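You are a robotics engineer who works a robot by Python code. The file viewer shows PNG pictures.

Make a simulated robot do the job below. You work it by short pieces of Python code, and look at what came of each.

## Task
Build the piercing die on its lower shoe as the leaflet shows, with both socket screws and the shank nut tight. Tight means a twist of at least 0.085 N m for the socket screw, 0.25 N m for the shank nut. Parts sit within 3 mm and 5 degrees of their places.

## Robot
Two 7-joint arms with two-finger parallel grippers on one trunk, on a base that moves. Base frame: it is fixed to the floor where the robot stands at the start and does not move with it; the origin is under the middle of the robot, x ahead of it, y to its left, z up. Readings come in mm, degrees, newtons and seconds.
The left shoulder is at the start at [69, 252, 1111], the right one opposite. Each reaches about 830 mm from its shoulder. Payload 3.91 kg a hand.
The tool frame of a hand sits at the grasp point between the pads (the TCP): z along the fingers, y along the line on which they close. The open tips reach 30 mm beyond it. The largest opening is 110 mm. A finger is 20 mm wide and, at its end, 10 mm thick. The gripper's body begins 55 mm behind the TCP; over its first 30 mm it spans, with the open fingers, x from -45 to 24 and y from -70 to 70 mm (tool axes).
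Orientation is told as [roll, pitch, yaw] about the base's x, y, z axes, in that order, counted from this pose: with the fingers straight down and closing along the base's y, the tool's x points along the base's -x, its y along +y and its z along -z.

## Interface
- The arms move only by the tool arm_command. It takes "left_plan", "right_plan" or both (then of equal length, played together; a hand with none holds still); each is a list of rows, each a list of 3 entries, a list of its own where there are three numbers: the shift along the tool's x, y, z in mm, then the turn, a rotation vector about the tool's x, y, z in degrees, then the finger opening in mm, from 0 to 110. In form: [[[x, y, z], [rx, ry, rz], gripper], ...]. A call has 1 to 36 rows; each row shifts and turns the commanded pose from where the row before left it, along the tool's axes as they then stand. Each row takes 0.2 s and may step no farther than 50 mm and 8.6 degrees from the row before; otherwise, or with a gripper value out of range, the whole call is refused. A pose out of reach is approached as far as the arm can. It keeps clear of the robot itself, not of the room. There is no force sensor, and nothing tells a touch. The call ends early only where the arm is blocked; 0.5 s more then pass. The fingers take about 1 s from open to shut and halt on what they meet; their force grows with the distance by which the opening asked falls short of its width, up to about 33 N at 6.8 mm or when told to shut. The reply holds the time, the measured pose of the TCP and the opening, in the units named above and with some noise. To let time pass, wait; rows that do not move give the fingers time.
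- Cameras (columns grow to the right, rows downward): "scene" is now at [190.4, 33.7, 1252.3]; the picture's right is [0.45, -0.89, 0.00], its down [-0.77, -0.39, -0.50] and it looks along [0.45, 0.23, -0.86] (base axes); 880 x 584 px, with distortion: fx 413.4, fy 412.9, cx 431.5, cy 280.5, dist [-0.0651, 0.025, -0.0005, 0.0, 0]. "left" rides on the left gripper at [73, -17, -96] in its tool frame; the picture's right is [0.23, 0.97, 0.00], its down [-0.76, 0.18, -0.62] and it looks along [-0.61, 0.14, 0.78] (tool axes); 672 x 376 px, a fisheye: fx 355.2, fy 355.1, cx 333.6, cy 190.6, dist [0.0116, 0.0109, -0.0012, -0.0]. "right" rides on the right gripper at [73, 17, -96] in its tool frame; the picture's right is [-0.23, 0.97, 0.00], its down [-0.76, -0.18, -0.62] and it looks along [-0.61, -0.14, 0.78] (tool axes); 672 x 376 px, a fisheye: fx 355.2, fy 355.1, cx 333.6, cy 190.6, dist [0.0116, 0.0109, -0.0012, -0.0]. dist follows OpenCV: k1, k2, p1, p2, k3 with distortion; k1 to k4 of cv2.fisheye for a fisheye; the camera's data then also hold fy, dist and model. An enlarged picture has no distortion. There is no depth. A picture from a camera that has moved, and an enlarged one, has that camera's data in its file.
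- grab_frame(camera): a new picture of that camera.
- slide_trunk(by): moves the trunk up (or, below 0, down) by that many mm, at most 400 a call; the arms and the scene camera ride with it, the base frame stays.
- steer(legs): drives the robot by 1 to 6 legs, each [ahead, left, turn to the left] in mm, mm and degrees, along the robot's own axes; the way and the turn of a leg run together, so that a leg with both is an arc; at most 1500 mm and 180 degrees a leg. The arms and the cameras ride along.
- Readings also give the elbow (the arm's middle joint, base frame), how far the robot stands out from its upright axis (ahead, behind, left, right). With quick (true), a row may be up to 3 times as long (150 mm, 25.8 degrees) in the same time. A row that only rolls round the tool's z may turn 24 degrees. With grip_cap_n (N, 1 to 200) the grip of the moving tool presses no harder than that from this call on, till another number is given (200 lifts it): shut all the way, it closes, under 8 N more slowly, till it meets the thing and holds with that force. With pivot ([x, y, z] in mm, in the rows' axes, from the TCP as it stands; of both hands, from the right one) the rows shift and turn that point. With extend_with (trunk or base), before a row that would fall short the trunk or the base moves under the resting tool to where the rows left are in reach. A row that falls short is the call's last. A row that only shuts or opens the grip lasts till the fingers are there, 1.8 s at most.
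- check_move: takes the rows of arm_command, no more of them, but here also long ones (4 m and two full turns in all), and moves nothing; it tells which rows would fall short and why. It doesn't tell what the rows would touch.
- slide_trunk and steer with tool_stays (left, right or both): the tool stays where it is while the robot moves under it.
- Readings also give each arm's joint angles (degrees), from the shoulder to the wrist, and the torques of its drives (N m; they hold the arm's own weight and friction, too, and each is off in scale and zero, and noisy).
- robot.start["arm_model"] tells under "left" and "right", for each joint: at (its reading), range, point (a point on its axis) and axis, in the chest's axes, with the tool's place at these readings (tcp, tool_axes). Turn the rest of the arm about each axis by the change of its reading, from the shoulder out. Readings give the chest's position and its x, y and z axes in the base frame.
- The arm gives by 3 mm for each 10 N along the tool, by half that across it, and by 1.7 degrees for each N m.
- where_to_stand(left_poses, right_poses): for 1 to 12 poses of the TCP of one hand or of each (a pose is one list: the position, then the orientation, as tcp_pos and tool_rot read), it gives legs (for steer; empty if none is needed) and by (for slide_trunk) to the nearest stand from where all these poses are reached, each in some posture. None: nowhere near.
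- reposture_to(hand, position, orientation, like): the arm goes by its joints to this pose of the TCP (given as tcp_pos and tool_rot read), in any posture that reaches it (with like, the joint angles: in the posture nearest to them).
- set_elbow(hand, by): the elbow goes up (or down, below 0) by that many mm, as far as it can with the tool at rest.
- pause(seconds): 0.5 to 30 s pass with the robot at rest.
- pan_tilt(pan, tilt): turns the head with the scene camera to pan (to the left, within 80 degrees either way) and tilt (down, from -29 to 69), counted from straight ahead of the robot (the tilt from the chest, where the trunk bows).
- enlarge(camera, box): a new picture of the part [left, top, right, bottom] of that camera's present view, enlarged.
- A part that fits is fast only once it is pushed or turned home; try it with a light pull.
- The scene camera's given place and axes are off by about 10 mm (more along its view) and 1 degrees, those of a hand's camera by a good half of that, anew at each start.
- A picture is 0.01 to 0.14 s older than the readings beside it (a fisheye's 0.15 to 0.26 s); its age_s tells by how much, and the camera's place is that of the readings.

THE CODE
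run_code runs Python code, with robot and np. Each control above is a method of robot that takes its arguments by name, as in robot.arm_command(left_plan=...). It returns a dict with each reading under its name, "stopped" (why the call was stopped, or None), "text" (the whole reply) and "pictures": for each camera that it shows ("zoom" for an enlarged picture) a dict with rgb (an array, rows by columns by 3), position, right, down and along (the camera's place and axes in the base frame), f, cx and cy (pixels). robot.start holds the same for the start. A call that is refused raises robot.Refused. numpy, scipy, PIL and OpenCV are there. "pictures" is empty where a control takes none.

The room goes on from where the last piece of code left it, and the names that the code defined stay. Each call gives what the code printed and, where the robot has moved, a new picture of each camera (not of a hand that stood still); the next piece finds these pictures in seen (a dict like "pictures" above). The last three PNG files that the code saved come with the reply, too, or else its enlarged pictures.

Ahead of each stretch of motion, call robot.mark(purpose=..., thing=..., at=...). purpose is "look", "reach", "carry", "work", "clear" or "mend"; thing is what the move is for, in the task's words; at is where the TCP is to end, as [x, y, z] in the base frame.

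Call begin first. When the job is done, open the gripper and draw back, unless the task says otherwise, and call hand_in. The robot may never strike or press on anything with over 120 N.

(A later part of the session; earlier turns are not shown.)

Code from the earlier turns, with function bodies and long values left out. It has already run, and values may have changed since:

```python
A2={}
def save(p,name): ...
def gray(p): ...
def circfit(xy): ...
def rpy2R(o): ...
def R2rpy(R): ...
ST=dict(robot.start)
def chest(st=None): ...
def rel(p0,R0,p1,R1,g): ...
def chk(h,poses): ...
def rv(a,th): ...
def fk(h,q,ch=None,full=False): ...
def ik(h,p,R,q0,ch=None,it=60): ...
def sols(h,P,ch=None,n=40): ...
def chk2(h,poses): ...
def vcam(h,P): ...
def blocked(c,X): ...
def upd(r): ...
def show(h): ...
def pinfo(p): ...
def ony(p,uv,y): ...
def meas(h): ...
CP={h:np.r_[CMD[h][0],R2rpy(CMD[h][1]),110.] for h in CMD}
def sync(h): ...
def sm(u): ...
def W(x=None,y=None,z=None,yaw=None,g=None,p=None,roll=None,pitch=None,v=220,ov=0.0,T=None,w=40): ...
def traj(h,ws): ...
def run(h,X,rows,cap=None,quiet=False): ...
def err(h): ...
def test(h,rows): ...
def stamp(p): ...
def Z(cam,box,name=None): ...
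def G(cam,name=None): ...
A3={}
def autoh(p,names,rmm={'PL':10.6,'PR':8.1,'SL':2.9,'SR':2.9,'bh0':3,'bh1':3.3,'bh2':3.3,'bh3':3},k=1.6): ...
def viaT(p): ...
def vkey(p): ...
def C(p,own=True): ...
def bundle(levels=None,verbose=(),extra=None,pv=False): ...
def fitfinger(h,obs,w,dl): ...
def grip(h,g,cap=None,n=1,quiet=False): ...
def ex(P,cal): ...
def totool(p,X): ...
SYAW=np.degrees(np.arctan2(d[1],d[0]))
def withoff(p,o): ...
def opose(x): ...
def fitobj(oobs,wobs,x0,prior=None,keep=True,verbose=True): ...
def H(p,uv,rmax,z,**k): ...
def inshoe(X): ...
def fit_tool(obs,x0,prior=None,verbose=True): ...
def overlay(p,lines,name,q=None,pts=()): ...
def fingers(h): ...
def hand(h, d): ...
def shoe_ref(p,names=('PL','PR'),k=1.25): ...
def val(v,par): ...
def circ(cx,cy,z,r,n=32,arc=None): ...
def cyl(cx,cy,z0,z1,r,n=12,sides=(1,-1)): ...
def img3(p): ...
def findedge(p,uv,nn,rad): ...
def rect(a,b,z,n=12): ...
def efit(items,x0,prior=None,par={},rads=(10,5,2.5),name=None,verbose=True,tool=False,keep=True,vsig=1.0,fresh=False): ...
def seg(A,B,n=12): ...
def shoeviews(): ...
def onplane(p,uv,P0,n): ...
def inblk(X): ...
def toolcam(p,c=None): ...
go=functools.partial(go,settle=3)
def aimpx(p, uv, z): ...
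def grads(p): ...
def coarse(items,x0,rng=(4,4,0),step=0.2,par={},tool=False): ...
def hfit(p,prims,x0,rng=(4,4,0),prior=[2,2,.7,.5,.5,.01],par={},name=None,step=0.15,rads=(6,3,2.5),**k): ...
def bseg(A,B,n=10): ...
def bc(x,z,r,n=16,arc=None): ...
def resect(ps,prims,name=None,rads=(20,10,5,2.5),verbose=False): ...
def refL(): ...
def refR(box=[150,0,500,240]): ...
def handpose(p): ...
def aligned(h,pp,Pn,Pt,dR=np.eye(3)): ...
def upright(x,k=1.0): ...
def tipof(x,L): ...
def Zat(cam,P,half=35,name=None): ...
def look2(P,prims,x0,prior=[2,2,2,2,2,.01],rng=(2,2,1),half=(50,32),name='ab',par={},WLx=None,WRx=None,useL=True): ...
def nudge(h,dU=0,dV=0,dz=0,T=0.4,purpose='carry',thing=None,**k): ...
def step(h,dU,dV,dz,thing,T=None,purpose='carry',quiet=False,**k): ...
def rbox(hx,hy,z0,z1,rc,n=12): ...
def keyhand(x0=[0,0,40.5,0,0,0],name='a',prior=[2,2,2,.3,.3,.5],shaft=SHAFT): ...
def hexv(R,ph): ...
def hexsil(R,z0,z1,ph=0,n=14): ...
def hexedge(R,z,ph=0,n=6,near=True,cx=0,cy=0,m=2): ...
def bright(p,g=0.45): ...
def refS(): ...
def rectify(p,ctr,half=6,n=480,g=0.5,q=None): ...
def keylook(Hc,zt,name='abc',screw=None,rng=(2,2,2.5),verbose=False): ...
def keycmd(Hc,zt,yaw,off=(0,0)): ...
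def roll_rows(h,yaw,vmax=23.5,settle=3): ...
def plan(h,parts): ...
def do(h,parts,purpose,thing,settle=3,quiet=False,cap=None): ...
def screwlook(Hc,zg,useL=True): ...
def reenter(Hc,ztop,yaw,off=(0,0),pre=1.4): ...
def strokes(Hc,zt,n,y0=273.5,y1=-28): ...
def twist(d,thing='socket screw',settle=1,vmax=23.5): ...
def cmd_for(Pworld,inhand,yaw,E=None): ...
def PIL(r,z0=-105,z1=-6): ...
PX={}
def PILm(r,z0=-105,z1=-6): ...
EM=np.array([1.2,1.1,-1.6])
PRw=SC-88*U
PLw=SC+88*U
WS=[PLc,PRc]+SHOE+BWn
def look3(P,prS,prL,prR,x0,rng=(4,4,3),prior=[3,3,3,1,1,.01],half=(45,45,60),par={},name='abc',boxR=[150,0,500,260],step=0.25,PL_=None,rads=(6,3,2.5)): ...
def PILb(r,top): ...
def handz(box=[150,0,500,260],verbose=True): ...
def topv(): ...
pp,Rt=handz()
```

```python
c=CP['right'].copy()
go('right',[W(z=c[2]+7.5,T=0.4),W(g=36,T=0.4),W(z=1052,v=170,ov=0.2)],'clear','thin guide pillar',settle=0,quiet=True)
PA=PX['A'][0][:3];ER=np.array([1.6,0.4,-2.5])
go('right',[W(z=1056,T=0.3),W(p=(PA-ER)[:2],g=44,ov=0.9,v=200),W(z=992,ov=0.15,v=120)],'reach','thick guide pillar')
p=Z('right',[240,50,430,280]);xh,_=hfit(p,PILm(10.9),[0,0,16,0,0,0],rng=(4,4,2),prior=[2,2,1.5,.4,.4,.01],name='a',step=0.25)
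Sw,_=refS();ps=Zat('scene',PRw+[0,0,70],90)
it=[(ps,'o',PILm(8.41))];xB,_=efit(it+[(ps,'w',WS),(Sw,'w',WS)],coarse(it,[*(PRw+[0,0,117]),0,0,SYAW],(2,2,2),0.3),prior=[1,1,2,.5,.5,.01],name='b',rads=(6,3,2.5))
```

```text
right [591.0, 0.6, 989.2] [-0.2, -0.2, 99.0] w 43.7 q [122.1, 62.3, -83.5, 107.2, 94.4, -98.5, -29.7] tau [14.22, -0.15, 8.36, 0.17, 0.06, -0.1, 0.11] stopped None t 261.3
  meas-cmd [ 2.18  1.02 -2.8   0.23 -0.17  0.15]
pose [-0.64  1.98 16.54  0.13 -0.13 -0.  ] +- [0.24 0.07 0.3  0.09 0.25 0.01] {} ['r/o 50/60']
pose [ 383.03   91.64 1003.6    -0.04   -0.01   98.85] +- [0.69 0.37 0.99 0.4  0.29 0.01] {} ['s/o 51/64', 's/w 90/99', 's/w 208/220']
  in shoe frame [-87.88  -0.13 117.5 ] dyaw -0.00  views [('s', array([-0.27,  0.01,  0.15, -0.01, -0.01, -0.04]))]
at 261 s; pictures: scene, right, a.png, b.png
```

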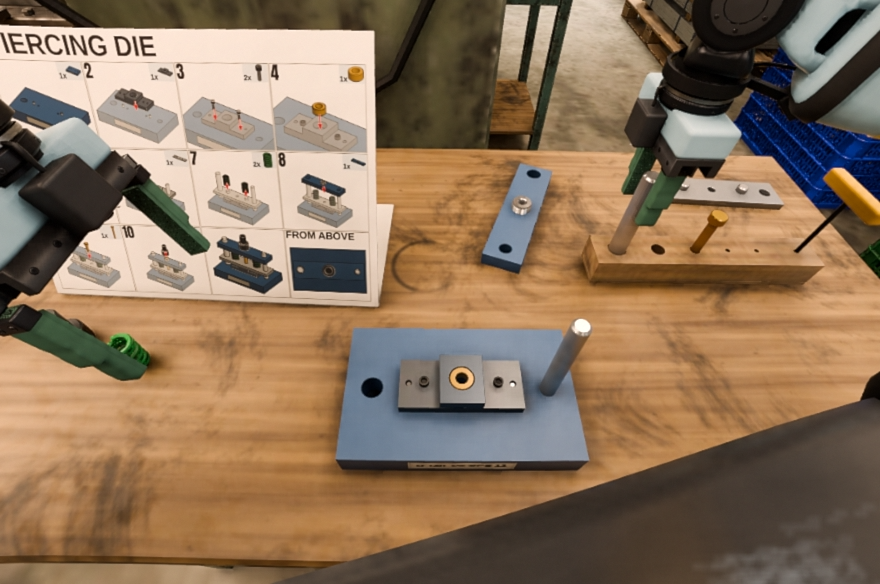

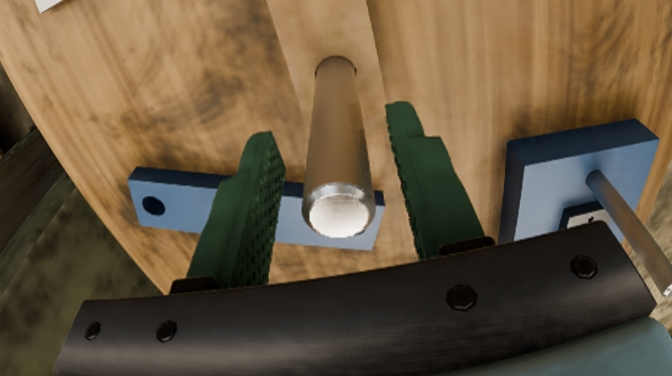

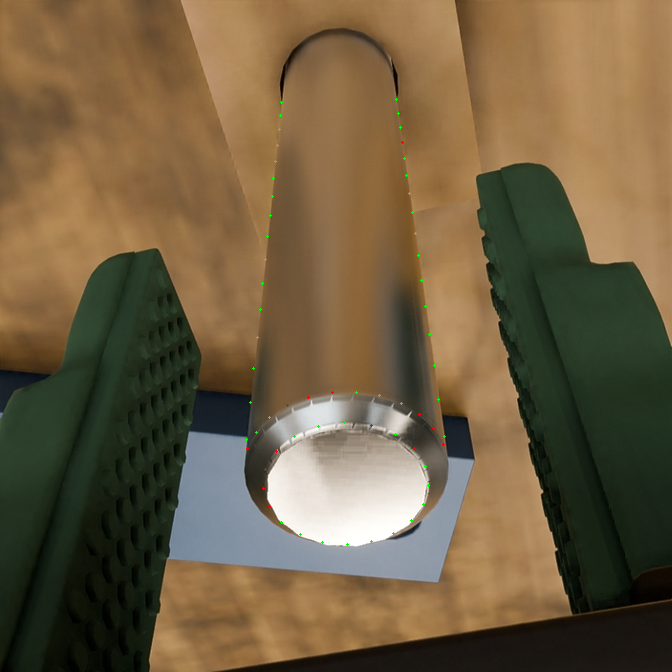

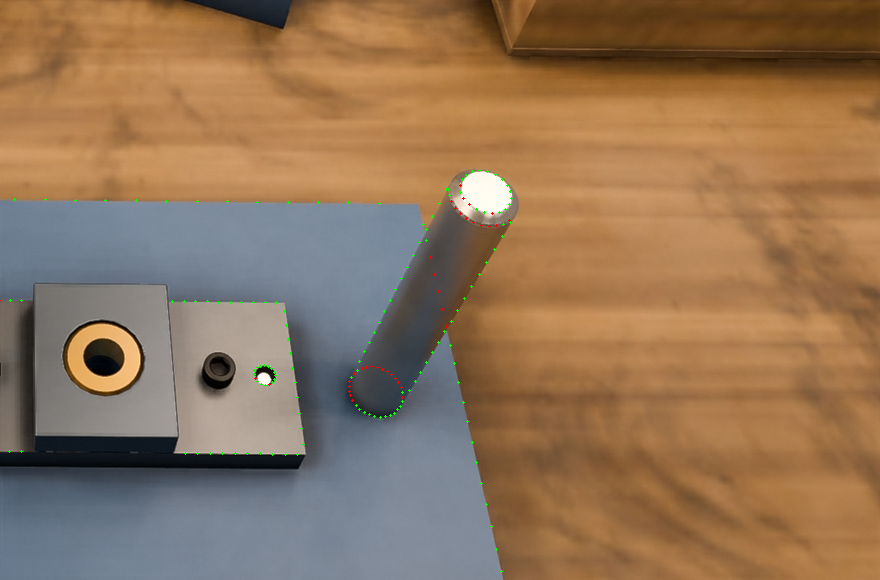

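```python
import inspect
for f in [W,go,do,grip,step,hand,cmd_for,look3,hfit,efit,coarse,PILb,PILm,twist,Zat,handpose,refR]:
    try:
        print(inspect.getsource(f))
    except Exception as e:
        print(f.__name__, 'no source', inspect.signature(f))
show('right'); print(CP, xh, PLw, PRw, EM, ER)
```

```text
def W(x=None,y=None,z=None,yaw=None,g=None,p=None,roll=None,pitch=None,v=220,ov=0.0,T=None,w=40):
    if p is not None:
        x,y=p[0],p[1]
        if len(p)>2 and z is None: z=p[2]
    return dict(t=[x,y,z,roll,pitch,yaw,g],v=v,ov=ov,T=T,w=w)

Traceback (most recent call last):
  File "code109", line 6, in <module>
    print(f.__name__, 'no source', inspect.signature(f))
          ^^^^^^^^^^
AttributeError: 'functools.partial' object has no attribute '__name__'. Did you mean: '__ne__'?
at 261 s; pictures: none, as the robot has not moved
```

```python
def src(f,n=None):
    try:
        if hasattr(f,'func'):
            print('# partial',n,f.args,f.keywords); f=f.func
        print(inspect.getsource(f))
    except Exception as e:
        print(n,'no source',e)
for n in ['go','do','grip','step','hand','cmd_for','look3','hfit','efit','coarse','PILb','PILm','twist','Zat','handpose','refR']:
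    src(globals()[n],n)
show('right'); print(CP, xh, PLw, PRw, EM, ER)
```

```text
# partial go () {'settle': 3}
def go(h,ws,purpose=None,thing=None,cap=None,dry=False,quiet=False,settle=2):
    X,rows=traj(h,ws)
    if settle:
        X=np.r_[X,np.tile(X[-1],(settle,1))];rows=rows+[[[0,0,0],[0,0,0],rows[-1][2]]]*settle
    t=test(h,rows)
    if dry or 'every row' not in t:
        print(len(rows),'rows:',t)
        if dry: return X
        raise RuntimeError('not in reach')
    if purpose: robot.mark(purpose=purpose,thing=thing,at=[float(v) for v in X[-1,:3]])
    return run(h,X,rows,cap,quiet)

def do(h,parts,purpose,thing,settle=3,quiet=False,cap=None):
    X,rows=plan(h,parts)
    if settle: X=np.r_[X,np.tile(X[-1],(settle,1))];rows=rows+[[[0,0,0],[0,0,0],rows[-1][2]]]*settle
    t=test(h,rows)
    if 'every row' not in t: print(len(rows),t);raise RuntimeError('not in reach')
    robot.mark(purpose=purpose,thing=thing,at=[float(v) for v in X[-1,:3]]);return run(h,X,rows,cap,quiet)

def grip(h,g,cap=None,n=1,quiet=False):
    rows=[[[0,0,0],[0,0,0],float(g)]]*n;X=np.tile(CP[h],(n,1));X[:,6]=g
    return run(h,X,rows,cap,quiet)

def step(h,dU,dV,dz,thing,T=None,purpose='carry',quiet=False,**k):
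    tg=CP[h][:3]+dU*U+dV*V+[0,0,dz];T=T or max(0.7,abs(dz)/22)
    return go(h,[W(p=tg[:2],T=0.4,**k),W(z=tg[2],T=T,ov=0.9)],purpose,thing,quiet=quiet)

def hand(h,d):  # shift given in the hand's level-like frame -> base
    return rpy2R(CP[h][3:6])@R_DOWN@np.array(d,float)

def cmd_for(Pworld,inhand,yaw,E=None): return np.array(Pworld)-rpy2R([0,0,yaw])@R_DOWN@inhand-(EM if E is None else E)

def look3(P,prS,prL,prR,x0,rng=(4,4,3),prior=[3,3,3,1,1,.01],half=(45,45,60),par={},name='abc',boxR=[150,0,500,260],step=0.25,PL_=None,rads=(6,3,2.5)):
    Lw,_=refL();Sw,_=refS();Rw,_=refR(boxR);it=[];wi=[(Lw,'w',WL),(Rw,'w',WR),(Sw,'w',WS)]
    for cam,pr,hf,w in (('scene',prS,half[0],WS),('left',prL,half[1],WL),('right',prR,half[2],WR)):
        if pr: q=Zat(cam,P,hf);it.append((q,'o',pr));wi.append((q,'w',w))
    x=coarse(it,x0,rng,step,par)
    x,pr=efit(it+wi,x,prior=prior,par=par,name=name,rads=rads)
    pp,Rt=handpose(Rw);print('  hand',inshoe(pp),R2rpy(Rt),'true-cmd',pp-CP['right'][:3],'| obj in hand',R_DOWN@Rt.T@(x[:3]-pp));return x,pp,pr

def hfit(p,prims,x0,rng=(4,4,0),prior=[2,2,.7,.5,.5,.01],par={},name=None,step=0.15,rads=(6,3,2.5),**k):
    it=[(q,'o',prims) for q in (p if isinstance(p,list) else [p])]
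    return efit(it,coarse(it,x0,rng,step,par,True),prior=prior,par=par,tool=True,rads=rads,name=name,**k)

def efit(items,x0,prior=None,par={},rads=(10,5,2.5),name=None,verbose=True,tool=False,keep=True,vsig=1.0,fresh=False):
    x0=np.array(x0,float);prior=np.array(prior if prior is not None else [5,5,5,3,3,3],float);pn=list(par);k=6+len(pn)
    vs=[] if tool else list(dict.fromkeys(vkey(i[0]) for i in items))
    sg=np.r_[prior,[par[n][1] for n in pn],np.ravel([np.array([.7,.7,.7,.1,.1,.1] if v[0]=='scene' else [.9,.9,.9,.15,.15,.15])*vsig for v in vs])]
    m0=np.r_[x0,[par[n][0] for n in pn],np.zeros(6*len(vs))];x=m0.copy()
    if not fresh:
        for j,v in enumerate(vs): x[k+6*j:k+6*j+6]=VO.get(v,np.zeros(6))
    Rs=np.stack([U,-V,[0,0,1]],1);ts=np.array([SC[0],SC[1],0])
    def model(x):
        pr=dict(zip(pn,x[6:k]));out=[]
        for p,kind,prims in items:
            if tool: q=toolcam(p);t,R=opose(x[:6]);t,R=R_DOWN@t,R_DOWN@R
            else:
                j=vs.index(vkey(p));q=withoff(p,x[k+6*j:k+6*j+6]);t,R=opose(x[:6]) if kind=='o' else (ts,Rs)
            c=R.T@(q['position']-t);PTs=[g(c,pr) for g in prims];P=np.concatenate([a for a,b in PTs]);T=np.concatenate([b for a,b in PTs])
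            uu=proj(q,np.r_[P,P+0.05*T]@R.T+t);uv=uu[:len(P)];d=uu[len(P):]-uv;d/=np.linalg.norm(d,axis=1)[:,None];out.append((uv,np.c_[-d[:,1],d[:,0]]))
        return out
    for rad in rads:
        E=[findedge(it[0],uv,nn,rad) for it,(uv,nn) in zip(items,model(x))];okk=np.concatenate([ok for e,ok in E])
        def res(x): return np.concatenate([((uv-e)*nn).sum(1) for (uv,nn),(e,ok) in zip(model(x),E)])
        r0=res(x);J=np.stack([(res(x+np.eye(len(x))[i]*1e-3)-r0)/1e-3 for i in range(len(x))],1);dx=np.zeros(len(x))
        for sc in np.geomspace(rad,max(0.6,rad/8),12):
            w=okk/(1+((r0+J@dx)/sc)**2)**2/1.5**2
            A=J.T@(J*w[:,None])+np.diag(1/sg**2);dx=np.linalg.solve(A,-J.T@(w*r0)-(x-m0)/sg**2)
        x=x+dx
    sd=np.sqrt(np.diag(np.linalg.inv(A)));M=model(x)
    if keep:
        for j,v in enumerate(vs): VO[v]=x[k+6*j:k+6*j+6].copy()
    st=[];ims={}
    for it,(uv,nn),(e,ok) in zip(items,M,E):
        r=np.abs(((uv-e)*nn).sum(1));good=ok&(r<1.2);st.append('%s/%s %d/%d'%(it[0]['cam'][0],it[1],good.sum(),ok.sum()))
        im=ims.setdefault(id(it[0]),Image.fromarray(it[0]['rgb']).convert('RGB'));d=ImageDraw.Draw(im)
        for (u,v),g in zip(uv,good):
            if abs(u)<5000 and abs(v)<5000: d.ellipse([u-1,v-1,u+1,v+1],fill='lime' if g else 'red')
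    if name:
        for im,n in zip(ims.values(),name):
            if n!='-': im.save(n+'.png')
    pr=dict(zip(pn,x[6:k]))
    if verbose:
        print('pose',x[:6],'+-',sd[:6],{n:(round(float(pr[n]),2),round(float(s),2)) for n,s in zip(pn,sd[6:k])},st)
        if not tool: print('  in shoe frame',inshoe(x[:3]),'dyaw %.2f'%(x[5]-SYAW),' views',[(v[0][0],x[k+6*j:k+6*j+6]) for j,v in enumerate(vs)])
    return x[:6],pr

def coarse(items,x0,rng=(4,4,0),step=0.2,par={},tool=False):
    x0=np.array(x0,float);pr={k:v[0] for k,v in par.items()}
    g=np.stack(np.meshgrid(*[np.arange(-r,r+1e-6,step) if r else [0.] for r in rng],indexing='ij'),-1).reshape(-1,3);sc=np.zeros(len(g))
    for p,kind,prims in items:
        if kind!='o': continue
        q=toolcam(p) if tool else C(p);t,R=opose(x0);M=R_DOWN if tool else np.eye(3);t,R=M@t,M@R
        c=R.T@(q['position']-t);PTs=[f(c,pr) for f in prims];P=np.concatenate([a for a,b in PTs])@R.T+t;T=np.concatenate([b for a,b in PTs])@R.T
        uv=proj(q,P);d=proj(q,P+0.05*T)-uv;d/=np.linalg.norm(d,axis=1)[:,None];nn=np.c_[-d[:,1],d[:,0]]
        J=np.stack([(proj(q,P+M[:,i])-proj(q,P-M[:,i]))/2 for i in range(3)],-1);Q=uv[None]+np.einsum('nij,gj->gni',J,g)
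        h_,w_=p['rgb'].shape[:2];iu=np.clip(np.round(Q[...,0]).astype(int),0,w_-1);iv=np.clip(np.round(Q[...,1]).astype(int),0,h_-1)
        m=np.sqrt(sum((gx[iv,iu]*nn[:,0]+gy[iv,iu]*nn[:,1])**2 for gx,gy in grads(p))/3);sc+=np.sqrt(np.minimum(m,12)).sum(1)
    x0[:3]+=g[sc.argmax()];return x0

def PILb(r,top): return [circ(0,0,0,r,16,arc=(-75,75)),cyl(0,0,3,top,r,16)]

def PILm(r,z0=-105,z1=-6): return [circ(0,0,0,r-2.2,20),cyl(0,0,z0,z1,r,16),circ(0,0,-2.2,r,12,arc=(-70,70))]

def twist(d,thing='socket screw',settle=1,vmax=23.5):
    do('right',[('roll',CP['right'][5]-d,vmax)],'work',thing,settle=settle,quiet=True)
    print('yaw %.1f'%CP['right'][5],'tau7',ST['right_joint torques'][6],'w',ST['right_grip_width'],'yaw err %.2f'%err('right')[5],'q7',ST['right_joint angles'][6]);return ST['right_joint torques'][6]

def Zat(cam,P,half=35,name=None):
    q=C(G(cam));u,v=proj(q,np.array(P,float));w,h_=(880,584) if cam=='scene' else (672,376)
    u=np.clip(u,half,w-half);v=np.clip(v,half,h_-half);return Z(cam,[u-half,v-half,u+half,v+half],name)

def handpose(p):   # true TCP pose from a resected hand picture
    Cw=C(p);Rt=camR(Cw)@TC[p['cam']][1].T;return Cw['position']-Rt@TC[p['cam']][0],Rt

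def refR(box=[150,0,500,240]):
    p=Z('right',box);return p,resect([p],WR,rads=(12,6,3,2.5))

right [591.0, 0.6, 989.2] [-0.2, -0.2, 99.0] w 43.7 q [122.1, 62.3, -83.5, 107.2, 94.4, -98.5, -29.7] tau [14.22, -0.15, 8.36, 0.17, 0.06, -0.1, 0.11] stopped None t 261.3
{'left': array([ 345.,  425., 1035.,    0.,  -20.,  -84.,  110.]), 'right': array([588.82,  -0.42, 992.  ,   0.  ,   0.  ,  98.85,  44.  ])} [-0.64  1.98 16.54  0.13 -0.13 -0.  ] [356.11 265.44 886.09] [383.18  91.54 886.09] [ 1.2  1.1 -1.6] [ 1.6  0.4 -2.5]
at 261 s; pictures: none, as the robot has not moved
```

```python
tg=CP['right'][:3]+hand('right',[xh[0]*0.7,xh[1]*0.8,xh[2]-30]);print(tg)
go('right',[W(p=tg,g=33,T=0.7)],'reach','thick pillar',settle=1)
grip('right',0,n=2)
print(ST['right_grip_width'])
p=Z('right',[200,100,480,376],'a')
x1,_=hfit(p,PILm(10.9,-60,-6),[0,0,30,0,0,0],rng=(3,3,3),prior=[2,2,2,.5,.5,.01],name='b')
```

```text
[587.32  -1.1  978.54]
right [588.0, -1.0, 977.0] [-0.3, -0.2, 99.0] w 32.7 q [120.7, 63.0, -83.8, 108.3, 93.4, -97.3, -29.5] tau [13.68, -0.14, 8.29, 0.23, 0.04, -0.05, 0.05] stopped None t 262.9
  meas-cmd [ 0.68  0.1  -1.54  0.24 -0.27  0.15]
right [588.0, -0.9, 977.0] [-0.2, -0.2, 99.0] w 21.6 q [120.7, 63.0, -83.8, 108.3, 93.4, -97.3, -29.5] tau [14.06, -0.65, 8.25, 0.21, 0.11, -0.12, 0.09] stopped None t 263.7
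  meas-cmd [ 0.68  0.2  -1.54  0.23 -0.17  0.15]
21.6
Traceback (most recent call last):
  File "code111", line 5, in <module>
    p=Z('right',[200,100,480,376],'a')
  File "code23", line 60, in Z
    def Z(cam,box,name=None): return stamp(_Z(cam,box,name))
                                           ~~^^^^^^^^^^^^^^
  File "code10", line 18, in Z
    if name: save(p,name)
             ~~~~^^^^^^^^
  File "code6", line 38, in save
    Image.fromarray(p['rgb'] if isinstance(p,dict) else p).save(name)
    ~~~~~~~~~~~~~~~~~~~~~~~~~~~~~~~~~~~~~~~~~~~~~~~~~~~~~~~~~~~^^^^^^
ValueError: unknown file extension:
at 264 s; pictures: scene, right, 721_zoom.png
```

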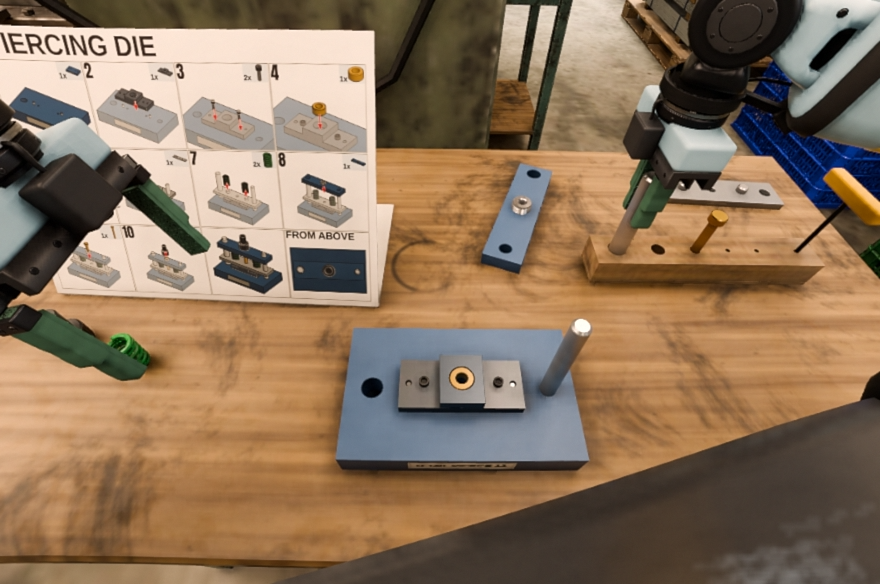

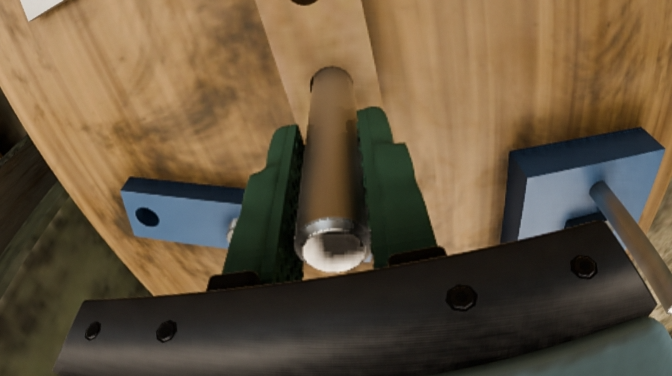

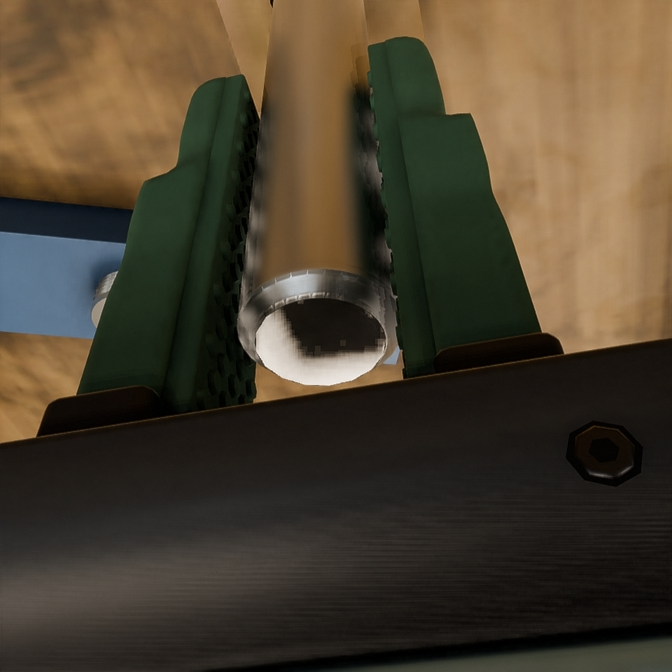

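```python
p=Z('right',[200,40,480,320])
x1,_=hfit(p,PILm(10.9,-105,-6),[0,0,30,0,0,0],rng=(3,3,3),prior=[2,2,2,.5,.5,.01],name='b')
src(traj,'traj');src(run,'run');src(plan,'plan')
print(cmd_for(PLw+[0,0,0],np.array([0,0,-122.5]),SYAW))
```

```text
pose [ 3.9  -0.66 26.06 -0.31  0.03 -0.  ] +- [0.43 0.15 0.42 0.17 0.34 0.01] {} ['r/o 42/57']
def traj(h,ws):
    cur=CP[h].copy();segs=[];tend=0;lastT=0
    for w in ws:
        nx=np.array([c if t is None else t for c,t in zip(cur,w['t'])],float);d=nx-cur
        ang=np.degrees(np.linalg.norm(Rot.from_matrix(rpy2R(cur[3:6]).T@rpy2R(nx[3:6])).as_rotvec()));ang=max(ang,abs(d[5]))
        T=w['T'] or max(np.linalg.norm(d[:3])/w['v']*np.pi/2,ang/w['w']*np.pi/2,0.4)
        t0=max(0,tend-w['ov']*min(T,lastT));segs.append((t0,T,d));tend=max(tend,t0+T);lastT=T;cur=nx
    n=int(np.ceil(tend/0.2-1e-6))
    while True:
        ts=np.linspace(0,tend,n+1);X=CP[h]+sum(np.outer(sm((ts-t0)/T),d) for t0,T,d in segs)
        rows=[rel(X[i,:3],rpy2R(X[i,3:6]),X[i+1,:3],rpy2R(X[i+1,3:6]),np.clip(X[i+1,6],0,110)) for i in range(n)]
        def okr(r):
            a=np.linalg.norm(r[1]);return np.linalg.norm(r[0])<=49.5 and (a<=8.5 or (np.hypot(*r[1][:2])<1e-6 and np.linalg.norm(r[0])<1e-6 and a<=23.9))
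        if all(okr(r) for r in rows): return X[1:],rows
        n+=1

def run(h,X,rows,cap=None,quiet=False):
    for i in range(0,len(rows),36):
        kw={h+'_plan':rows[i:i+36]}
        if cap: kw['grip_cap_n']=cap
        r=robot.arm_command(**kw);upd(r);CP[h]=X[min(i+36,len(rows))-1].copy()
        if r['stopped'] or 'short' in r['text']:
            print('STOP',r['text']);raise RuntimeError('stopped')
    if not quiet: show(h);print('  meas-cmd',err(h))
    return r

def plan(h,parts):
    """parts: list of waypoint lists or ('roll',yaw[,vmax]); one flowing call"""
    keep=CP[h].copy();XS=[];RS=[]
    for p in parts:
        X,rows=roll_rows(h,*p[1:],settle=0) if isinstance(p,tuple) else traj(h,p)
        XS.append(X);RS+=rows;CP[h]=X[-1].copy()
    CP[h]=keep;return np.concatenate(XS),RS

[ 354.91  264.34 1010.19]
at 264 s; pictures: b.png
```

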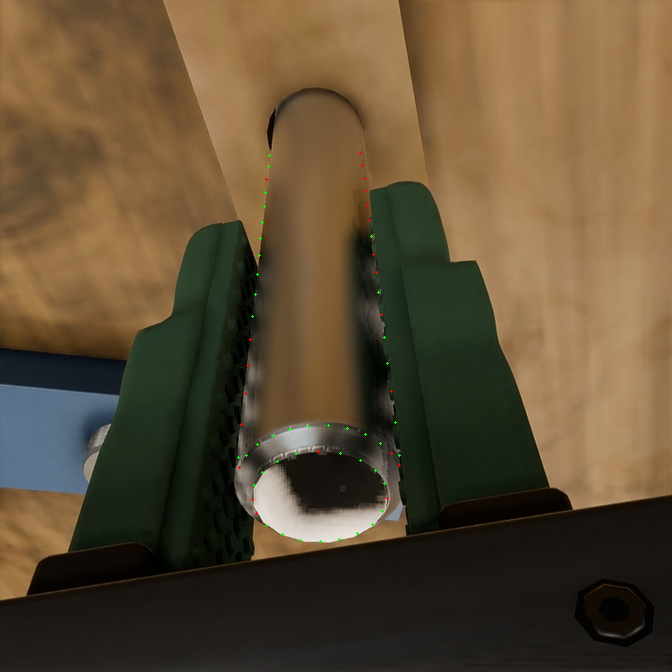

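```python
tg=cmd_for(PLw,np.array([0.5,0,0]),SYAW);print(tg)
go('right',[W(z=1045,T=1.3),W(p=tg[:2],v=230,ov=0.25),W(z=1022,T=0.8,ov=0.6)],'carry','thick pillar',dry=True)
X,rows=traj('right',[W(z=1045,T=1.3),W(p=tg[:2],v=230,ov=0.25),W(z=1022,T=0.8,ov=0.6)]);print(np.round(X[:,:3],1))
```

```text
[354.99 263.85 887.69]
22 rows: every row is in reach
[[ 587.3   -1.1  982.2]
 [ 587.3   -1.1  992.2]
 [ 587.3   -1.1 1006.5]
 [ 587.3   -1.1 1022. ]
 [ 587.3   -1.1 1035.2]
 [ 583.6    3.1 1043.3]
 [ 572.7   15.6 1045. ]
 [ 555.2   35.5 1045. ]
 [ 532.3   61.6 1045. ]
 [ 505.5   92.2 1045. ]
 [ 476.5  125.3 1045. ]
 [ 447.1  158.8 1045. ]
 [ 419.3  190.5 1045. ]
 [ 394.8  218.4 1045. ]
 [ 375.2  240.7 1045. ]
 [ 361.8  256.  1041.1]
 [ 355.5  263.3 1033. ]
 [ 355.   263.8 1025.2]
 [ 355.   263.8 1022. ]]
at 264 s; pictures: scene
```

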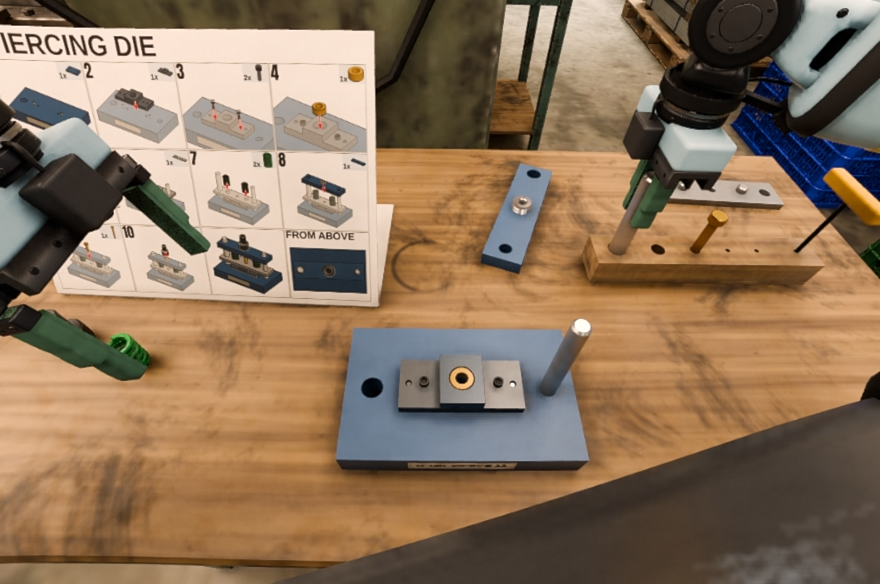

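```python
go('right',[W(z=1045,T=1.3),W(p=tg[:2],v=230,ov=0.25),W(z=1022,T=0.8,ov=0.6)],'carry','thick pillar')
x0=np.r_[PLw[:2],1022-1.6-120.8,0,0,SYAW]
x,pp,pr=look3(PLw+[0,0,35],PILb(10.9,60),PILb(10.9,60),PILb(10.9,75),x0)
print(inshoe(PLw))
```

```text
right [355.6, 264.8, 1018.1] [0.1, 0.1, 99.0] w 21.6 q [131.4, 14.8, -85.0, 112.0, 104.4, -92.9, 22.9] tau [17.27, 1.31, 9.49, -1.44, 0.07, -0.09, 0.04] stopped None t 268.2
  meas-cmd [ 0.61  0.95 -3.9  -0.11  0.08  0.15]
pose [355.54 266.24 898.56   0.12  -0.03  98.85] +- [0.06 0.06 0.11 0.11 0.14 0.01] {} ['s/o 44/47', 'l/o 33/47', 'r/o 45/46', 'l/w 141/141', 'r/w 94/99', 's/w 187/204', 's/w 60/82', 'l/w 50/64', 'r/w 31/37']
  in shoe frame [88.87 -0.45 12.47] dyaw 0.00  views [('s', array([-0.26,  0.11,  0.13, -0.01, -0.01, -0.02])), ('l', array([-0.76, -0.81,  0.66,  0.16,  0.07, -0.02])), ('r', array([ 0.88,  0.48,  0.47, -0.07, -0.  ,  0.05]))]
  hand [ 87.58  -0.11 132.72] [ 0.1  -0.09 98.99] true-cmd [ 1.08  1.16 -3.19] | obj in hand [   1.1     0.13 -120.25]
[88.  0.  0.]
at 268 s; pictures: scene, right, a.png, b.png, c.png
```

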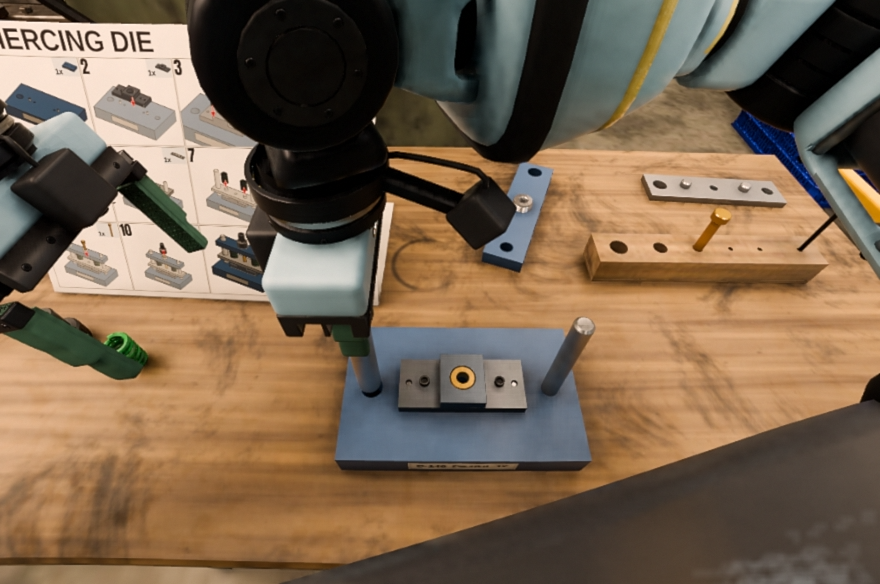

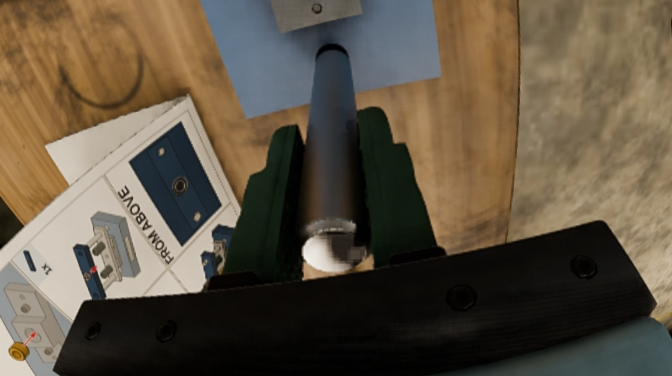

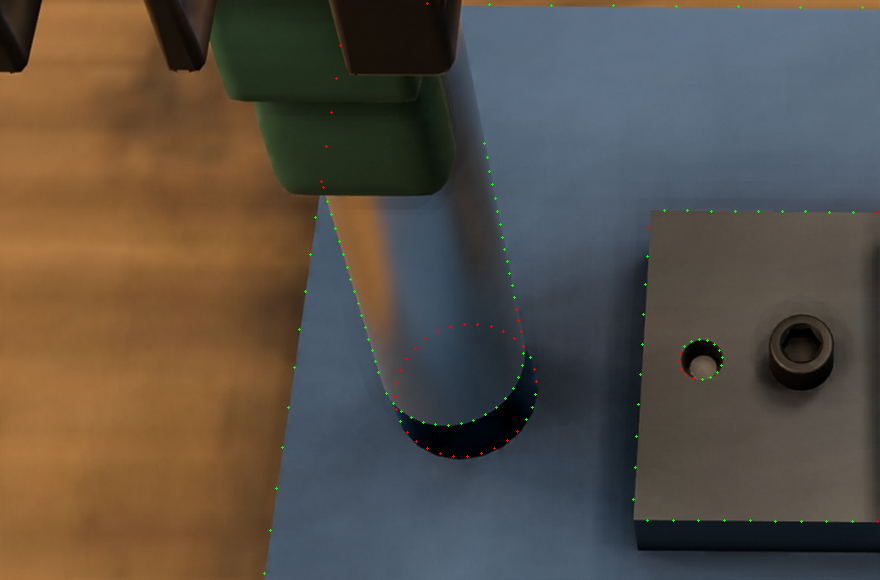

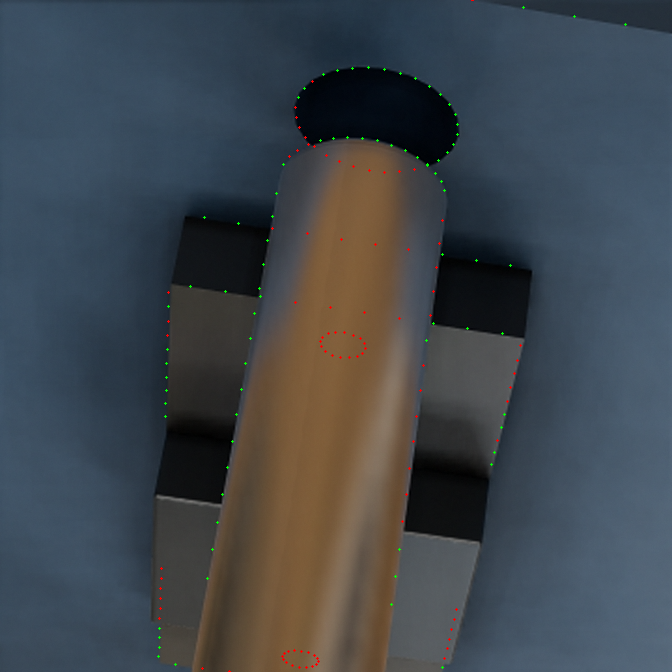

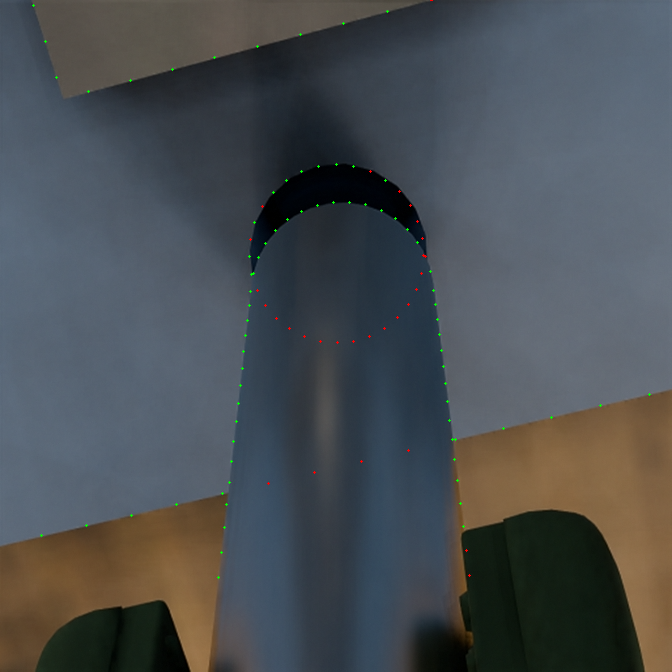

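```python
step('right',-0.8,0.4,-20,'thick pillar')
Rw,_=refR([150,0,500,260]);pp,Rt=handpose(Rw);print(inshoe(pp),R2rpy(Rt),pp-CP['right'][:3])
Zat('left',PLw+[0,0,10],45,'a.png')
```

```text
right [356.7, 263.1, 998.4] [0.2, -0.4, 99.0] w 21.6 q [129.4, 15.4, -86.4, 113.3, 101.8, -91.4, 23.4] tau [16.57, 1.24, 8.95, -1.11, 0.19, -0.5, 0.05] stopped None t 269.9
  meas-cmd [ 1.19 -0.02 -3.6   0.36  0.26  0.15]
[ 86.09   0.27 113.24] [ 0.13 -0.35 98.96] [ 1.16  0.47 -2.67]
at 270 s; pictures: scene, right, a.png
```

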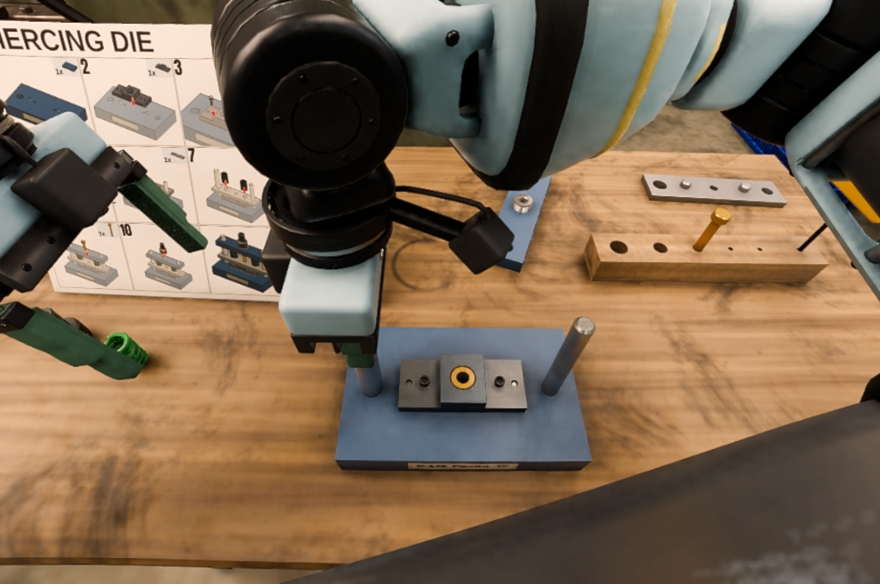

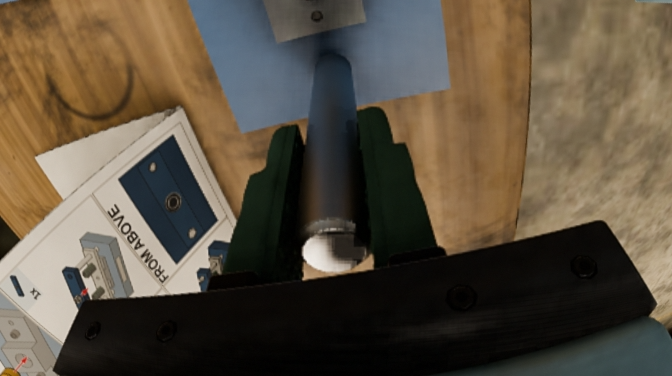

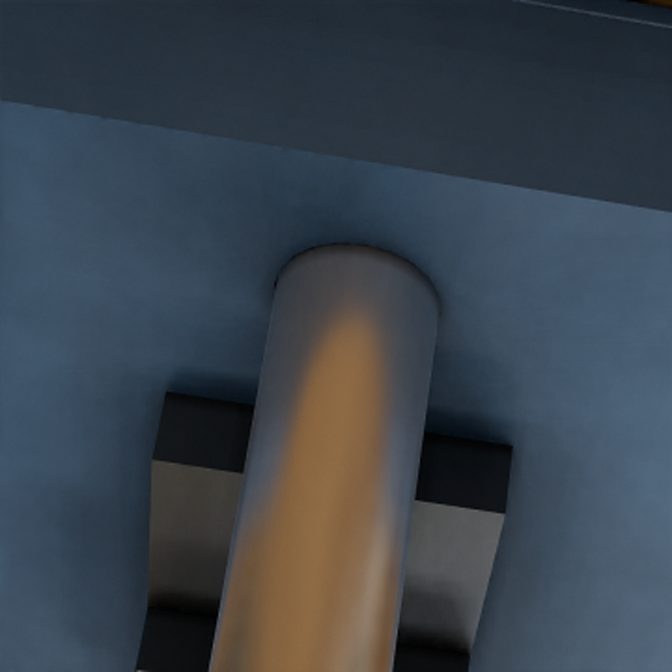

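```python
step('right',0.6,0,-30,'thick pillar',purpose='work')
Rw,_=refR([150,0,500,260]);pp,Rt=handpose(Rw);print(inshoe(pp),R2rpy(Rt),pp-CP['right'][:3])
p=Z('right',[200,40,480,320])
x1,_=hfit(p,PILm(10.9,-105,-6),[1,0,29.5,0,0,0],rng=(0,1,2),prior=[.1,2,2,.5,.5,.01],name='b')
print('top z',pp[2]+x1[2])
```

```text
right [356.2, 264.1, 974.6] [0.2, 0.2, 99.0] w 21.6 q [127.1, 14.9, -88.4, 113.4, 99.0, -90.3, 23.6] tau [13.61, 0.04, 6.26, -1.32, -0.77, 0.46, 0.07] stopped None t 272.2
  meas-cmd [ 0.79  0.39  2.6  -0.23  0.17  0.15]
[87.32  0.37 89.47] [ 0.23  0.13 99.02] [1.17 1.11 3.56]
pose [ 1.    0.29 29.27 -0.09 -0.01  0.  ] +- [0.1  0.1  0.17 0.12 0.32 0.01] {} ['r/o 30/42']
top z 1004.8339594845899
at 272 s; pictures: scene, right, b.png
```

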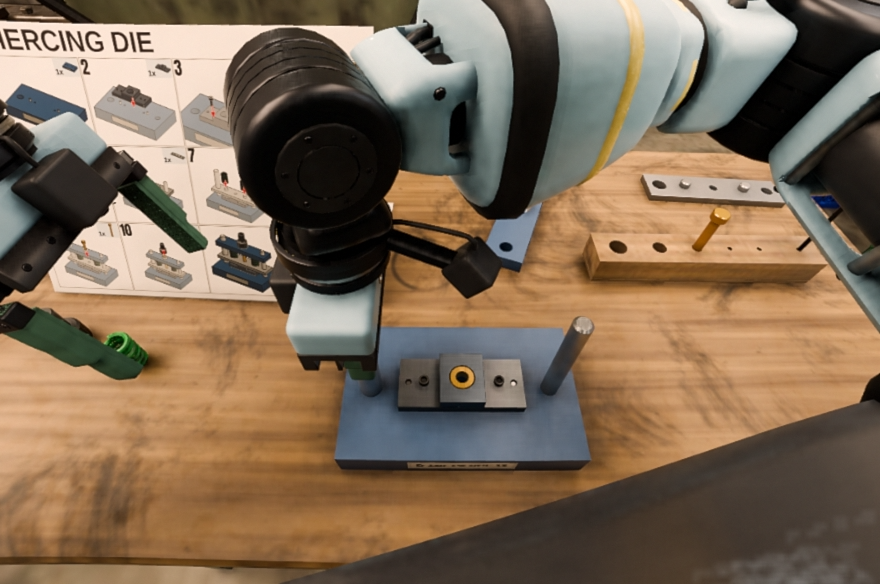

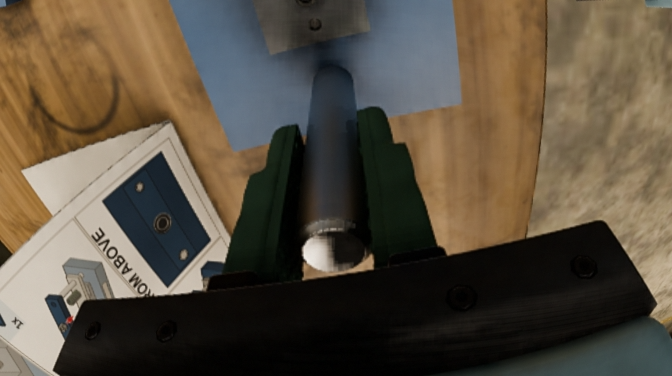

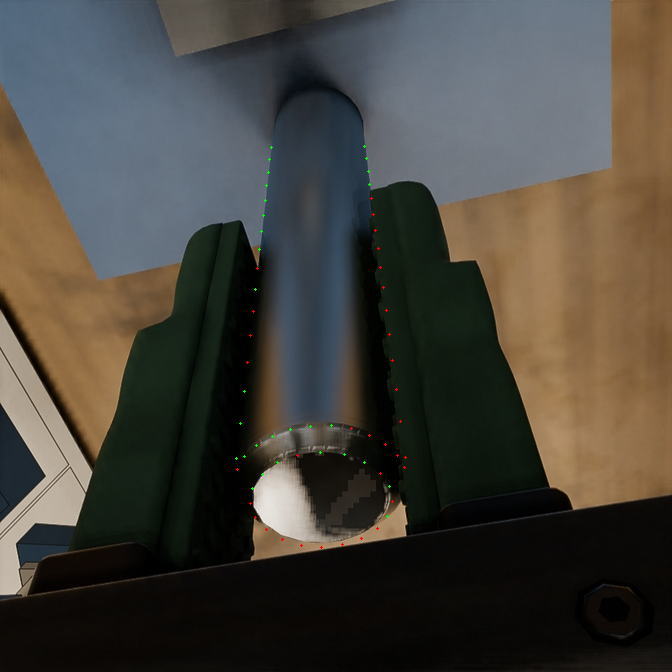

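```python
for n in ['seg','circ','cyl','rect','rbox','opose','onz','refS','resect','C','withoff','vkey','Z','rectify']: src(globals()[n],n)
Sw,_=refS()
ps=Zat('scene',[775,-180,862],85,'a.png')
save(A3['rack'],'b.png');save(A2['strip'],'c.png')
```

```text
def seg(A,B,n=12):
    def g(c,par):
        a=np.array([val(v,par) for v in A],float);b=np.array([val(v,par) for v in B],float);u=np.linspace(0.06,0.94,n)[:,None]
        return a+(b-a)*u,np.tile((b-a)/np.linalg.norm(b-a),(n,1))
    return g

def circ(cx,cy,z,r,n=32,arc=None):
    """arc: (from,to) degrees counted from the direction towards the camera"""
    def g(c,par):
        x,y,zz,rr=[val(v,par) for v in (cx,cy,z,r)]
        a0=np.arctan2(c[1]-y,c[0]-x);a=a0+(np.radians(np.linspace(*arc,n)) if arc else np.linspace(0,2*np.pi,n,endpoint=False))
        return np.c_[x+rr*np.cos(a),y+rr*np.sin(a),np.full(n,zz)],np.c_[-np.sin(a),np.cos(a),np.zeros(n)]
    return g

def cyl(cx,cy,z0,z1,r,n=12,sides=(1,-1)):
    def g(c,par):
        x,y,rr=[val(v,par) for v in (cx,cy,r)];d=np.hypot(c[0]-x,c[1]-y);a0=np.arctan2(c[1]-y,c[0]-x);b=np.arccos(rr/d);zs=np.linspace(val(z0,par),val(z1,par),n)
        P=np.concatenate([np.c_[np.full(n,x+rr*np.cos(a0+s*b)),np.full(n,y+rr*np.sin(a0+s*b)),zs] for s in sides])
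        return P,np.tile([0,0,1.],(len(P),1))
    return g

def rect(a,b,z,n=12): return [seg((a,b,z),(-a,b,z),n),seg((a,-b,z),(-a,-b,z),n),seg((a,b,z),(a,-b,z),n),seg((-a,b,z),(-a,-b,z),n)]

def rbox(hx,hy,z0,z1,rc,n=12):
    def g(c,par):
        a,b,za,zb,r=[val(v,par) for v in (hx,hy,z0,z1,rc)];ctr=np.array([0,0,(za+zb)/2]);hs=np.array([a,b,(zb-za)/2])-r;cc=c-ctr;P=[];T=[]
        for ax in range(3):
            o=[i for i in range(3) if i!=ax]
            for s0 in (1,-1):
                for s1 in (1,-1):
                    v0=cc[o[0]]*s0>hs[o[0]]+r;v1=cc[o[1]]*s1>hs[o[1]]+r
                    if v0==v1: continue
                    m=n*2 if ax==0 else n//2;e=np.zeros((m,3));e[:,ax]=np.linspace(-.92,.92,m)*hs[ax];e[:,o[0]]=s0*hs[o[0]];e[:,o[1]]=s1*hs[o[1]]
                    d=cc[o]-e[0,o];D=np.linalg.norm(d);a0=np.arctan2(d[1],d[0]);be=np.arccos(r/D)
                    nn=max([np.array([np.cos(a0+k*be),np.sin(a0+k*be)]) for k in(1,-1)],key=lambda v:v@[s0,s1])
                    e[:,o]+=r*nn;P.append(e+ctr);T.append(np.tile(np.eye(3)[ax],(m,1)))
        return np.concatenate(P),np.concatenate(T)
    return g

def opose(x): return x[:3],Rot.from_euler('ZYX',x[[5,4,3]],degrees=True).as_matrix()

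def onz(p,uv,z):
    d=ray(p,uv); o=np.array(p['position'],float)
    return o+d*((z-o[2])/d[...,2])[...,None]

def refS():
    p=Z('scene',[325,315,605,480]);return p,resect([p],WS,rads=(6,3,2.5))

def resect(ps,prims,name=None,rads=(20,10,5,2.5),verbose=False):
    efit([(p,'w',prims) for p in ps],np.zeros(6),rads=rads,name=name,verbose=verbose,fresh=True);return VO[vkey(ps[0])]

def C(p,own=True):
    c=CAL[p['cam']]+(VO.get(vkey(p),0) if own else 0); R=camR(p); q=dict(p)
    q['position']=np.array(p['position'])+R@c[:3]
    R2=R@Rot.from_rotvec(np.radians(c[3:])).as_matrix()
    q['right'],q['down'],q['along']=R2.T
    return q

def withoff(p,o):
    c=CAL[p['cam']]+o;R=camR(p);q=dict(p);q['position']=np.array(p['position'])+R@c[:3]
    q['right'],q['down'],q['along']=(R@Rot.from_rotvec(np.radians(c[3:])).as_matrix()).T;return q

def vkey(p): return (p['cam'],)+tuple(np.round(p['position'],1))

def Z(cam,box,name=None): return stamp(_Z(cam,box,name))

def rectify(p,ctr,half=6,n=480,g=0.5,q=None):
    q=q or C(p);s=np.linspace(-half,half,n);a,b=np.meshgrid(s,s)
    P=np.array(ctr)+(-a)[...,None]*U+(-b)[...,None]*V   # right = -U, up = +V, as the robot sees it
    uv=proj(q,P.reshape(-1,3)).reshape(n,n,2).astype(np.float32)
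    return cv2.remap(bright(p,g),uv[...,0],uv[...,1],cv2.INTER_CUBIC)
at 272 s; pictures: a.png, b.png, c.png
```

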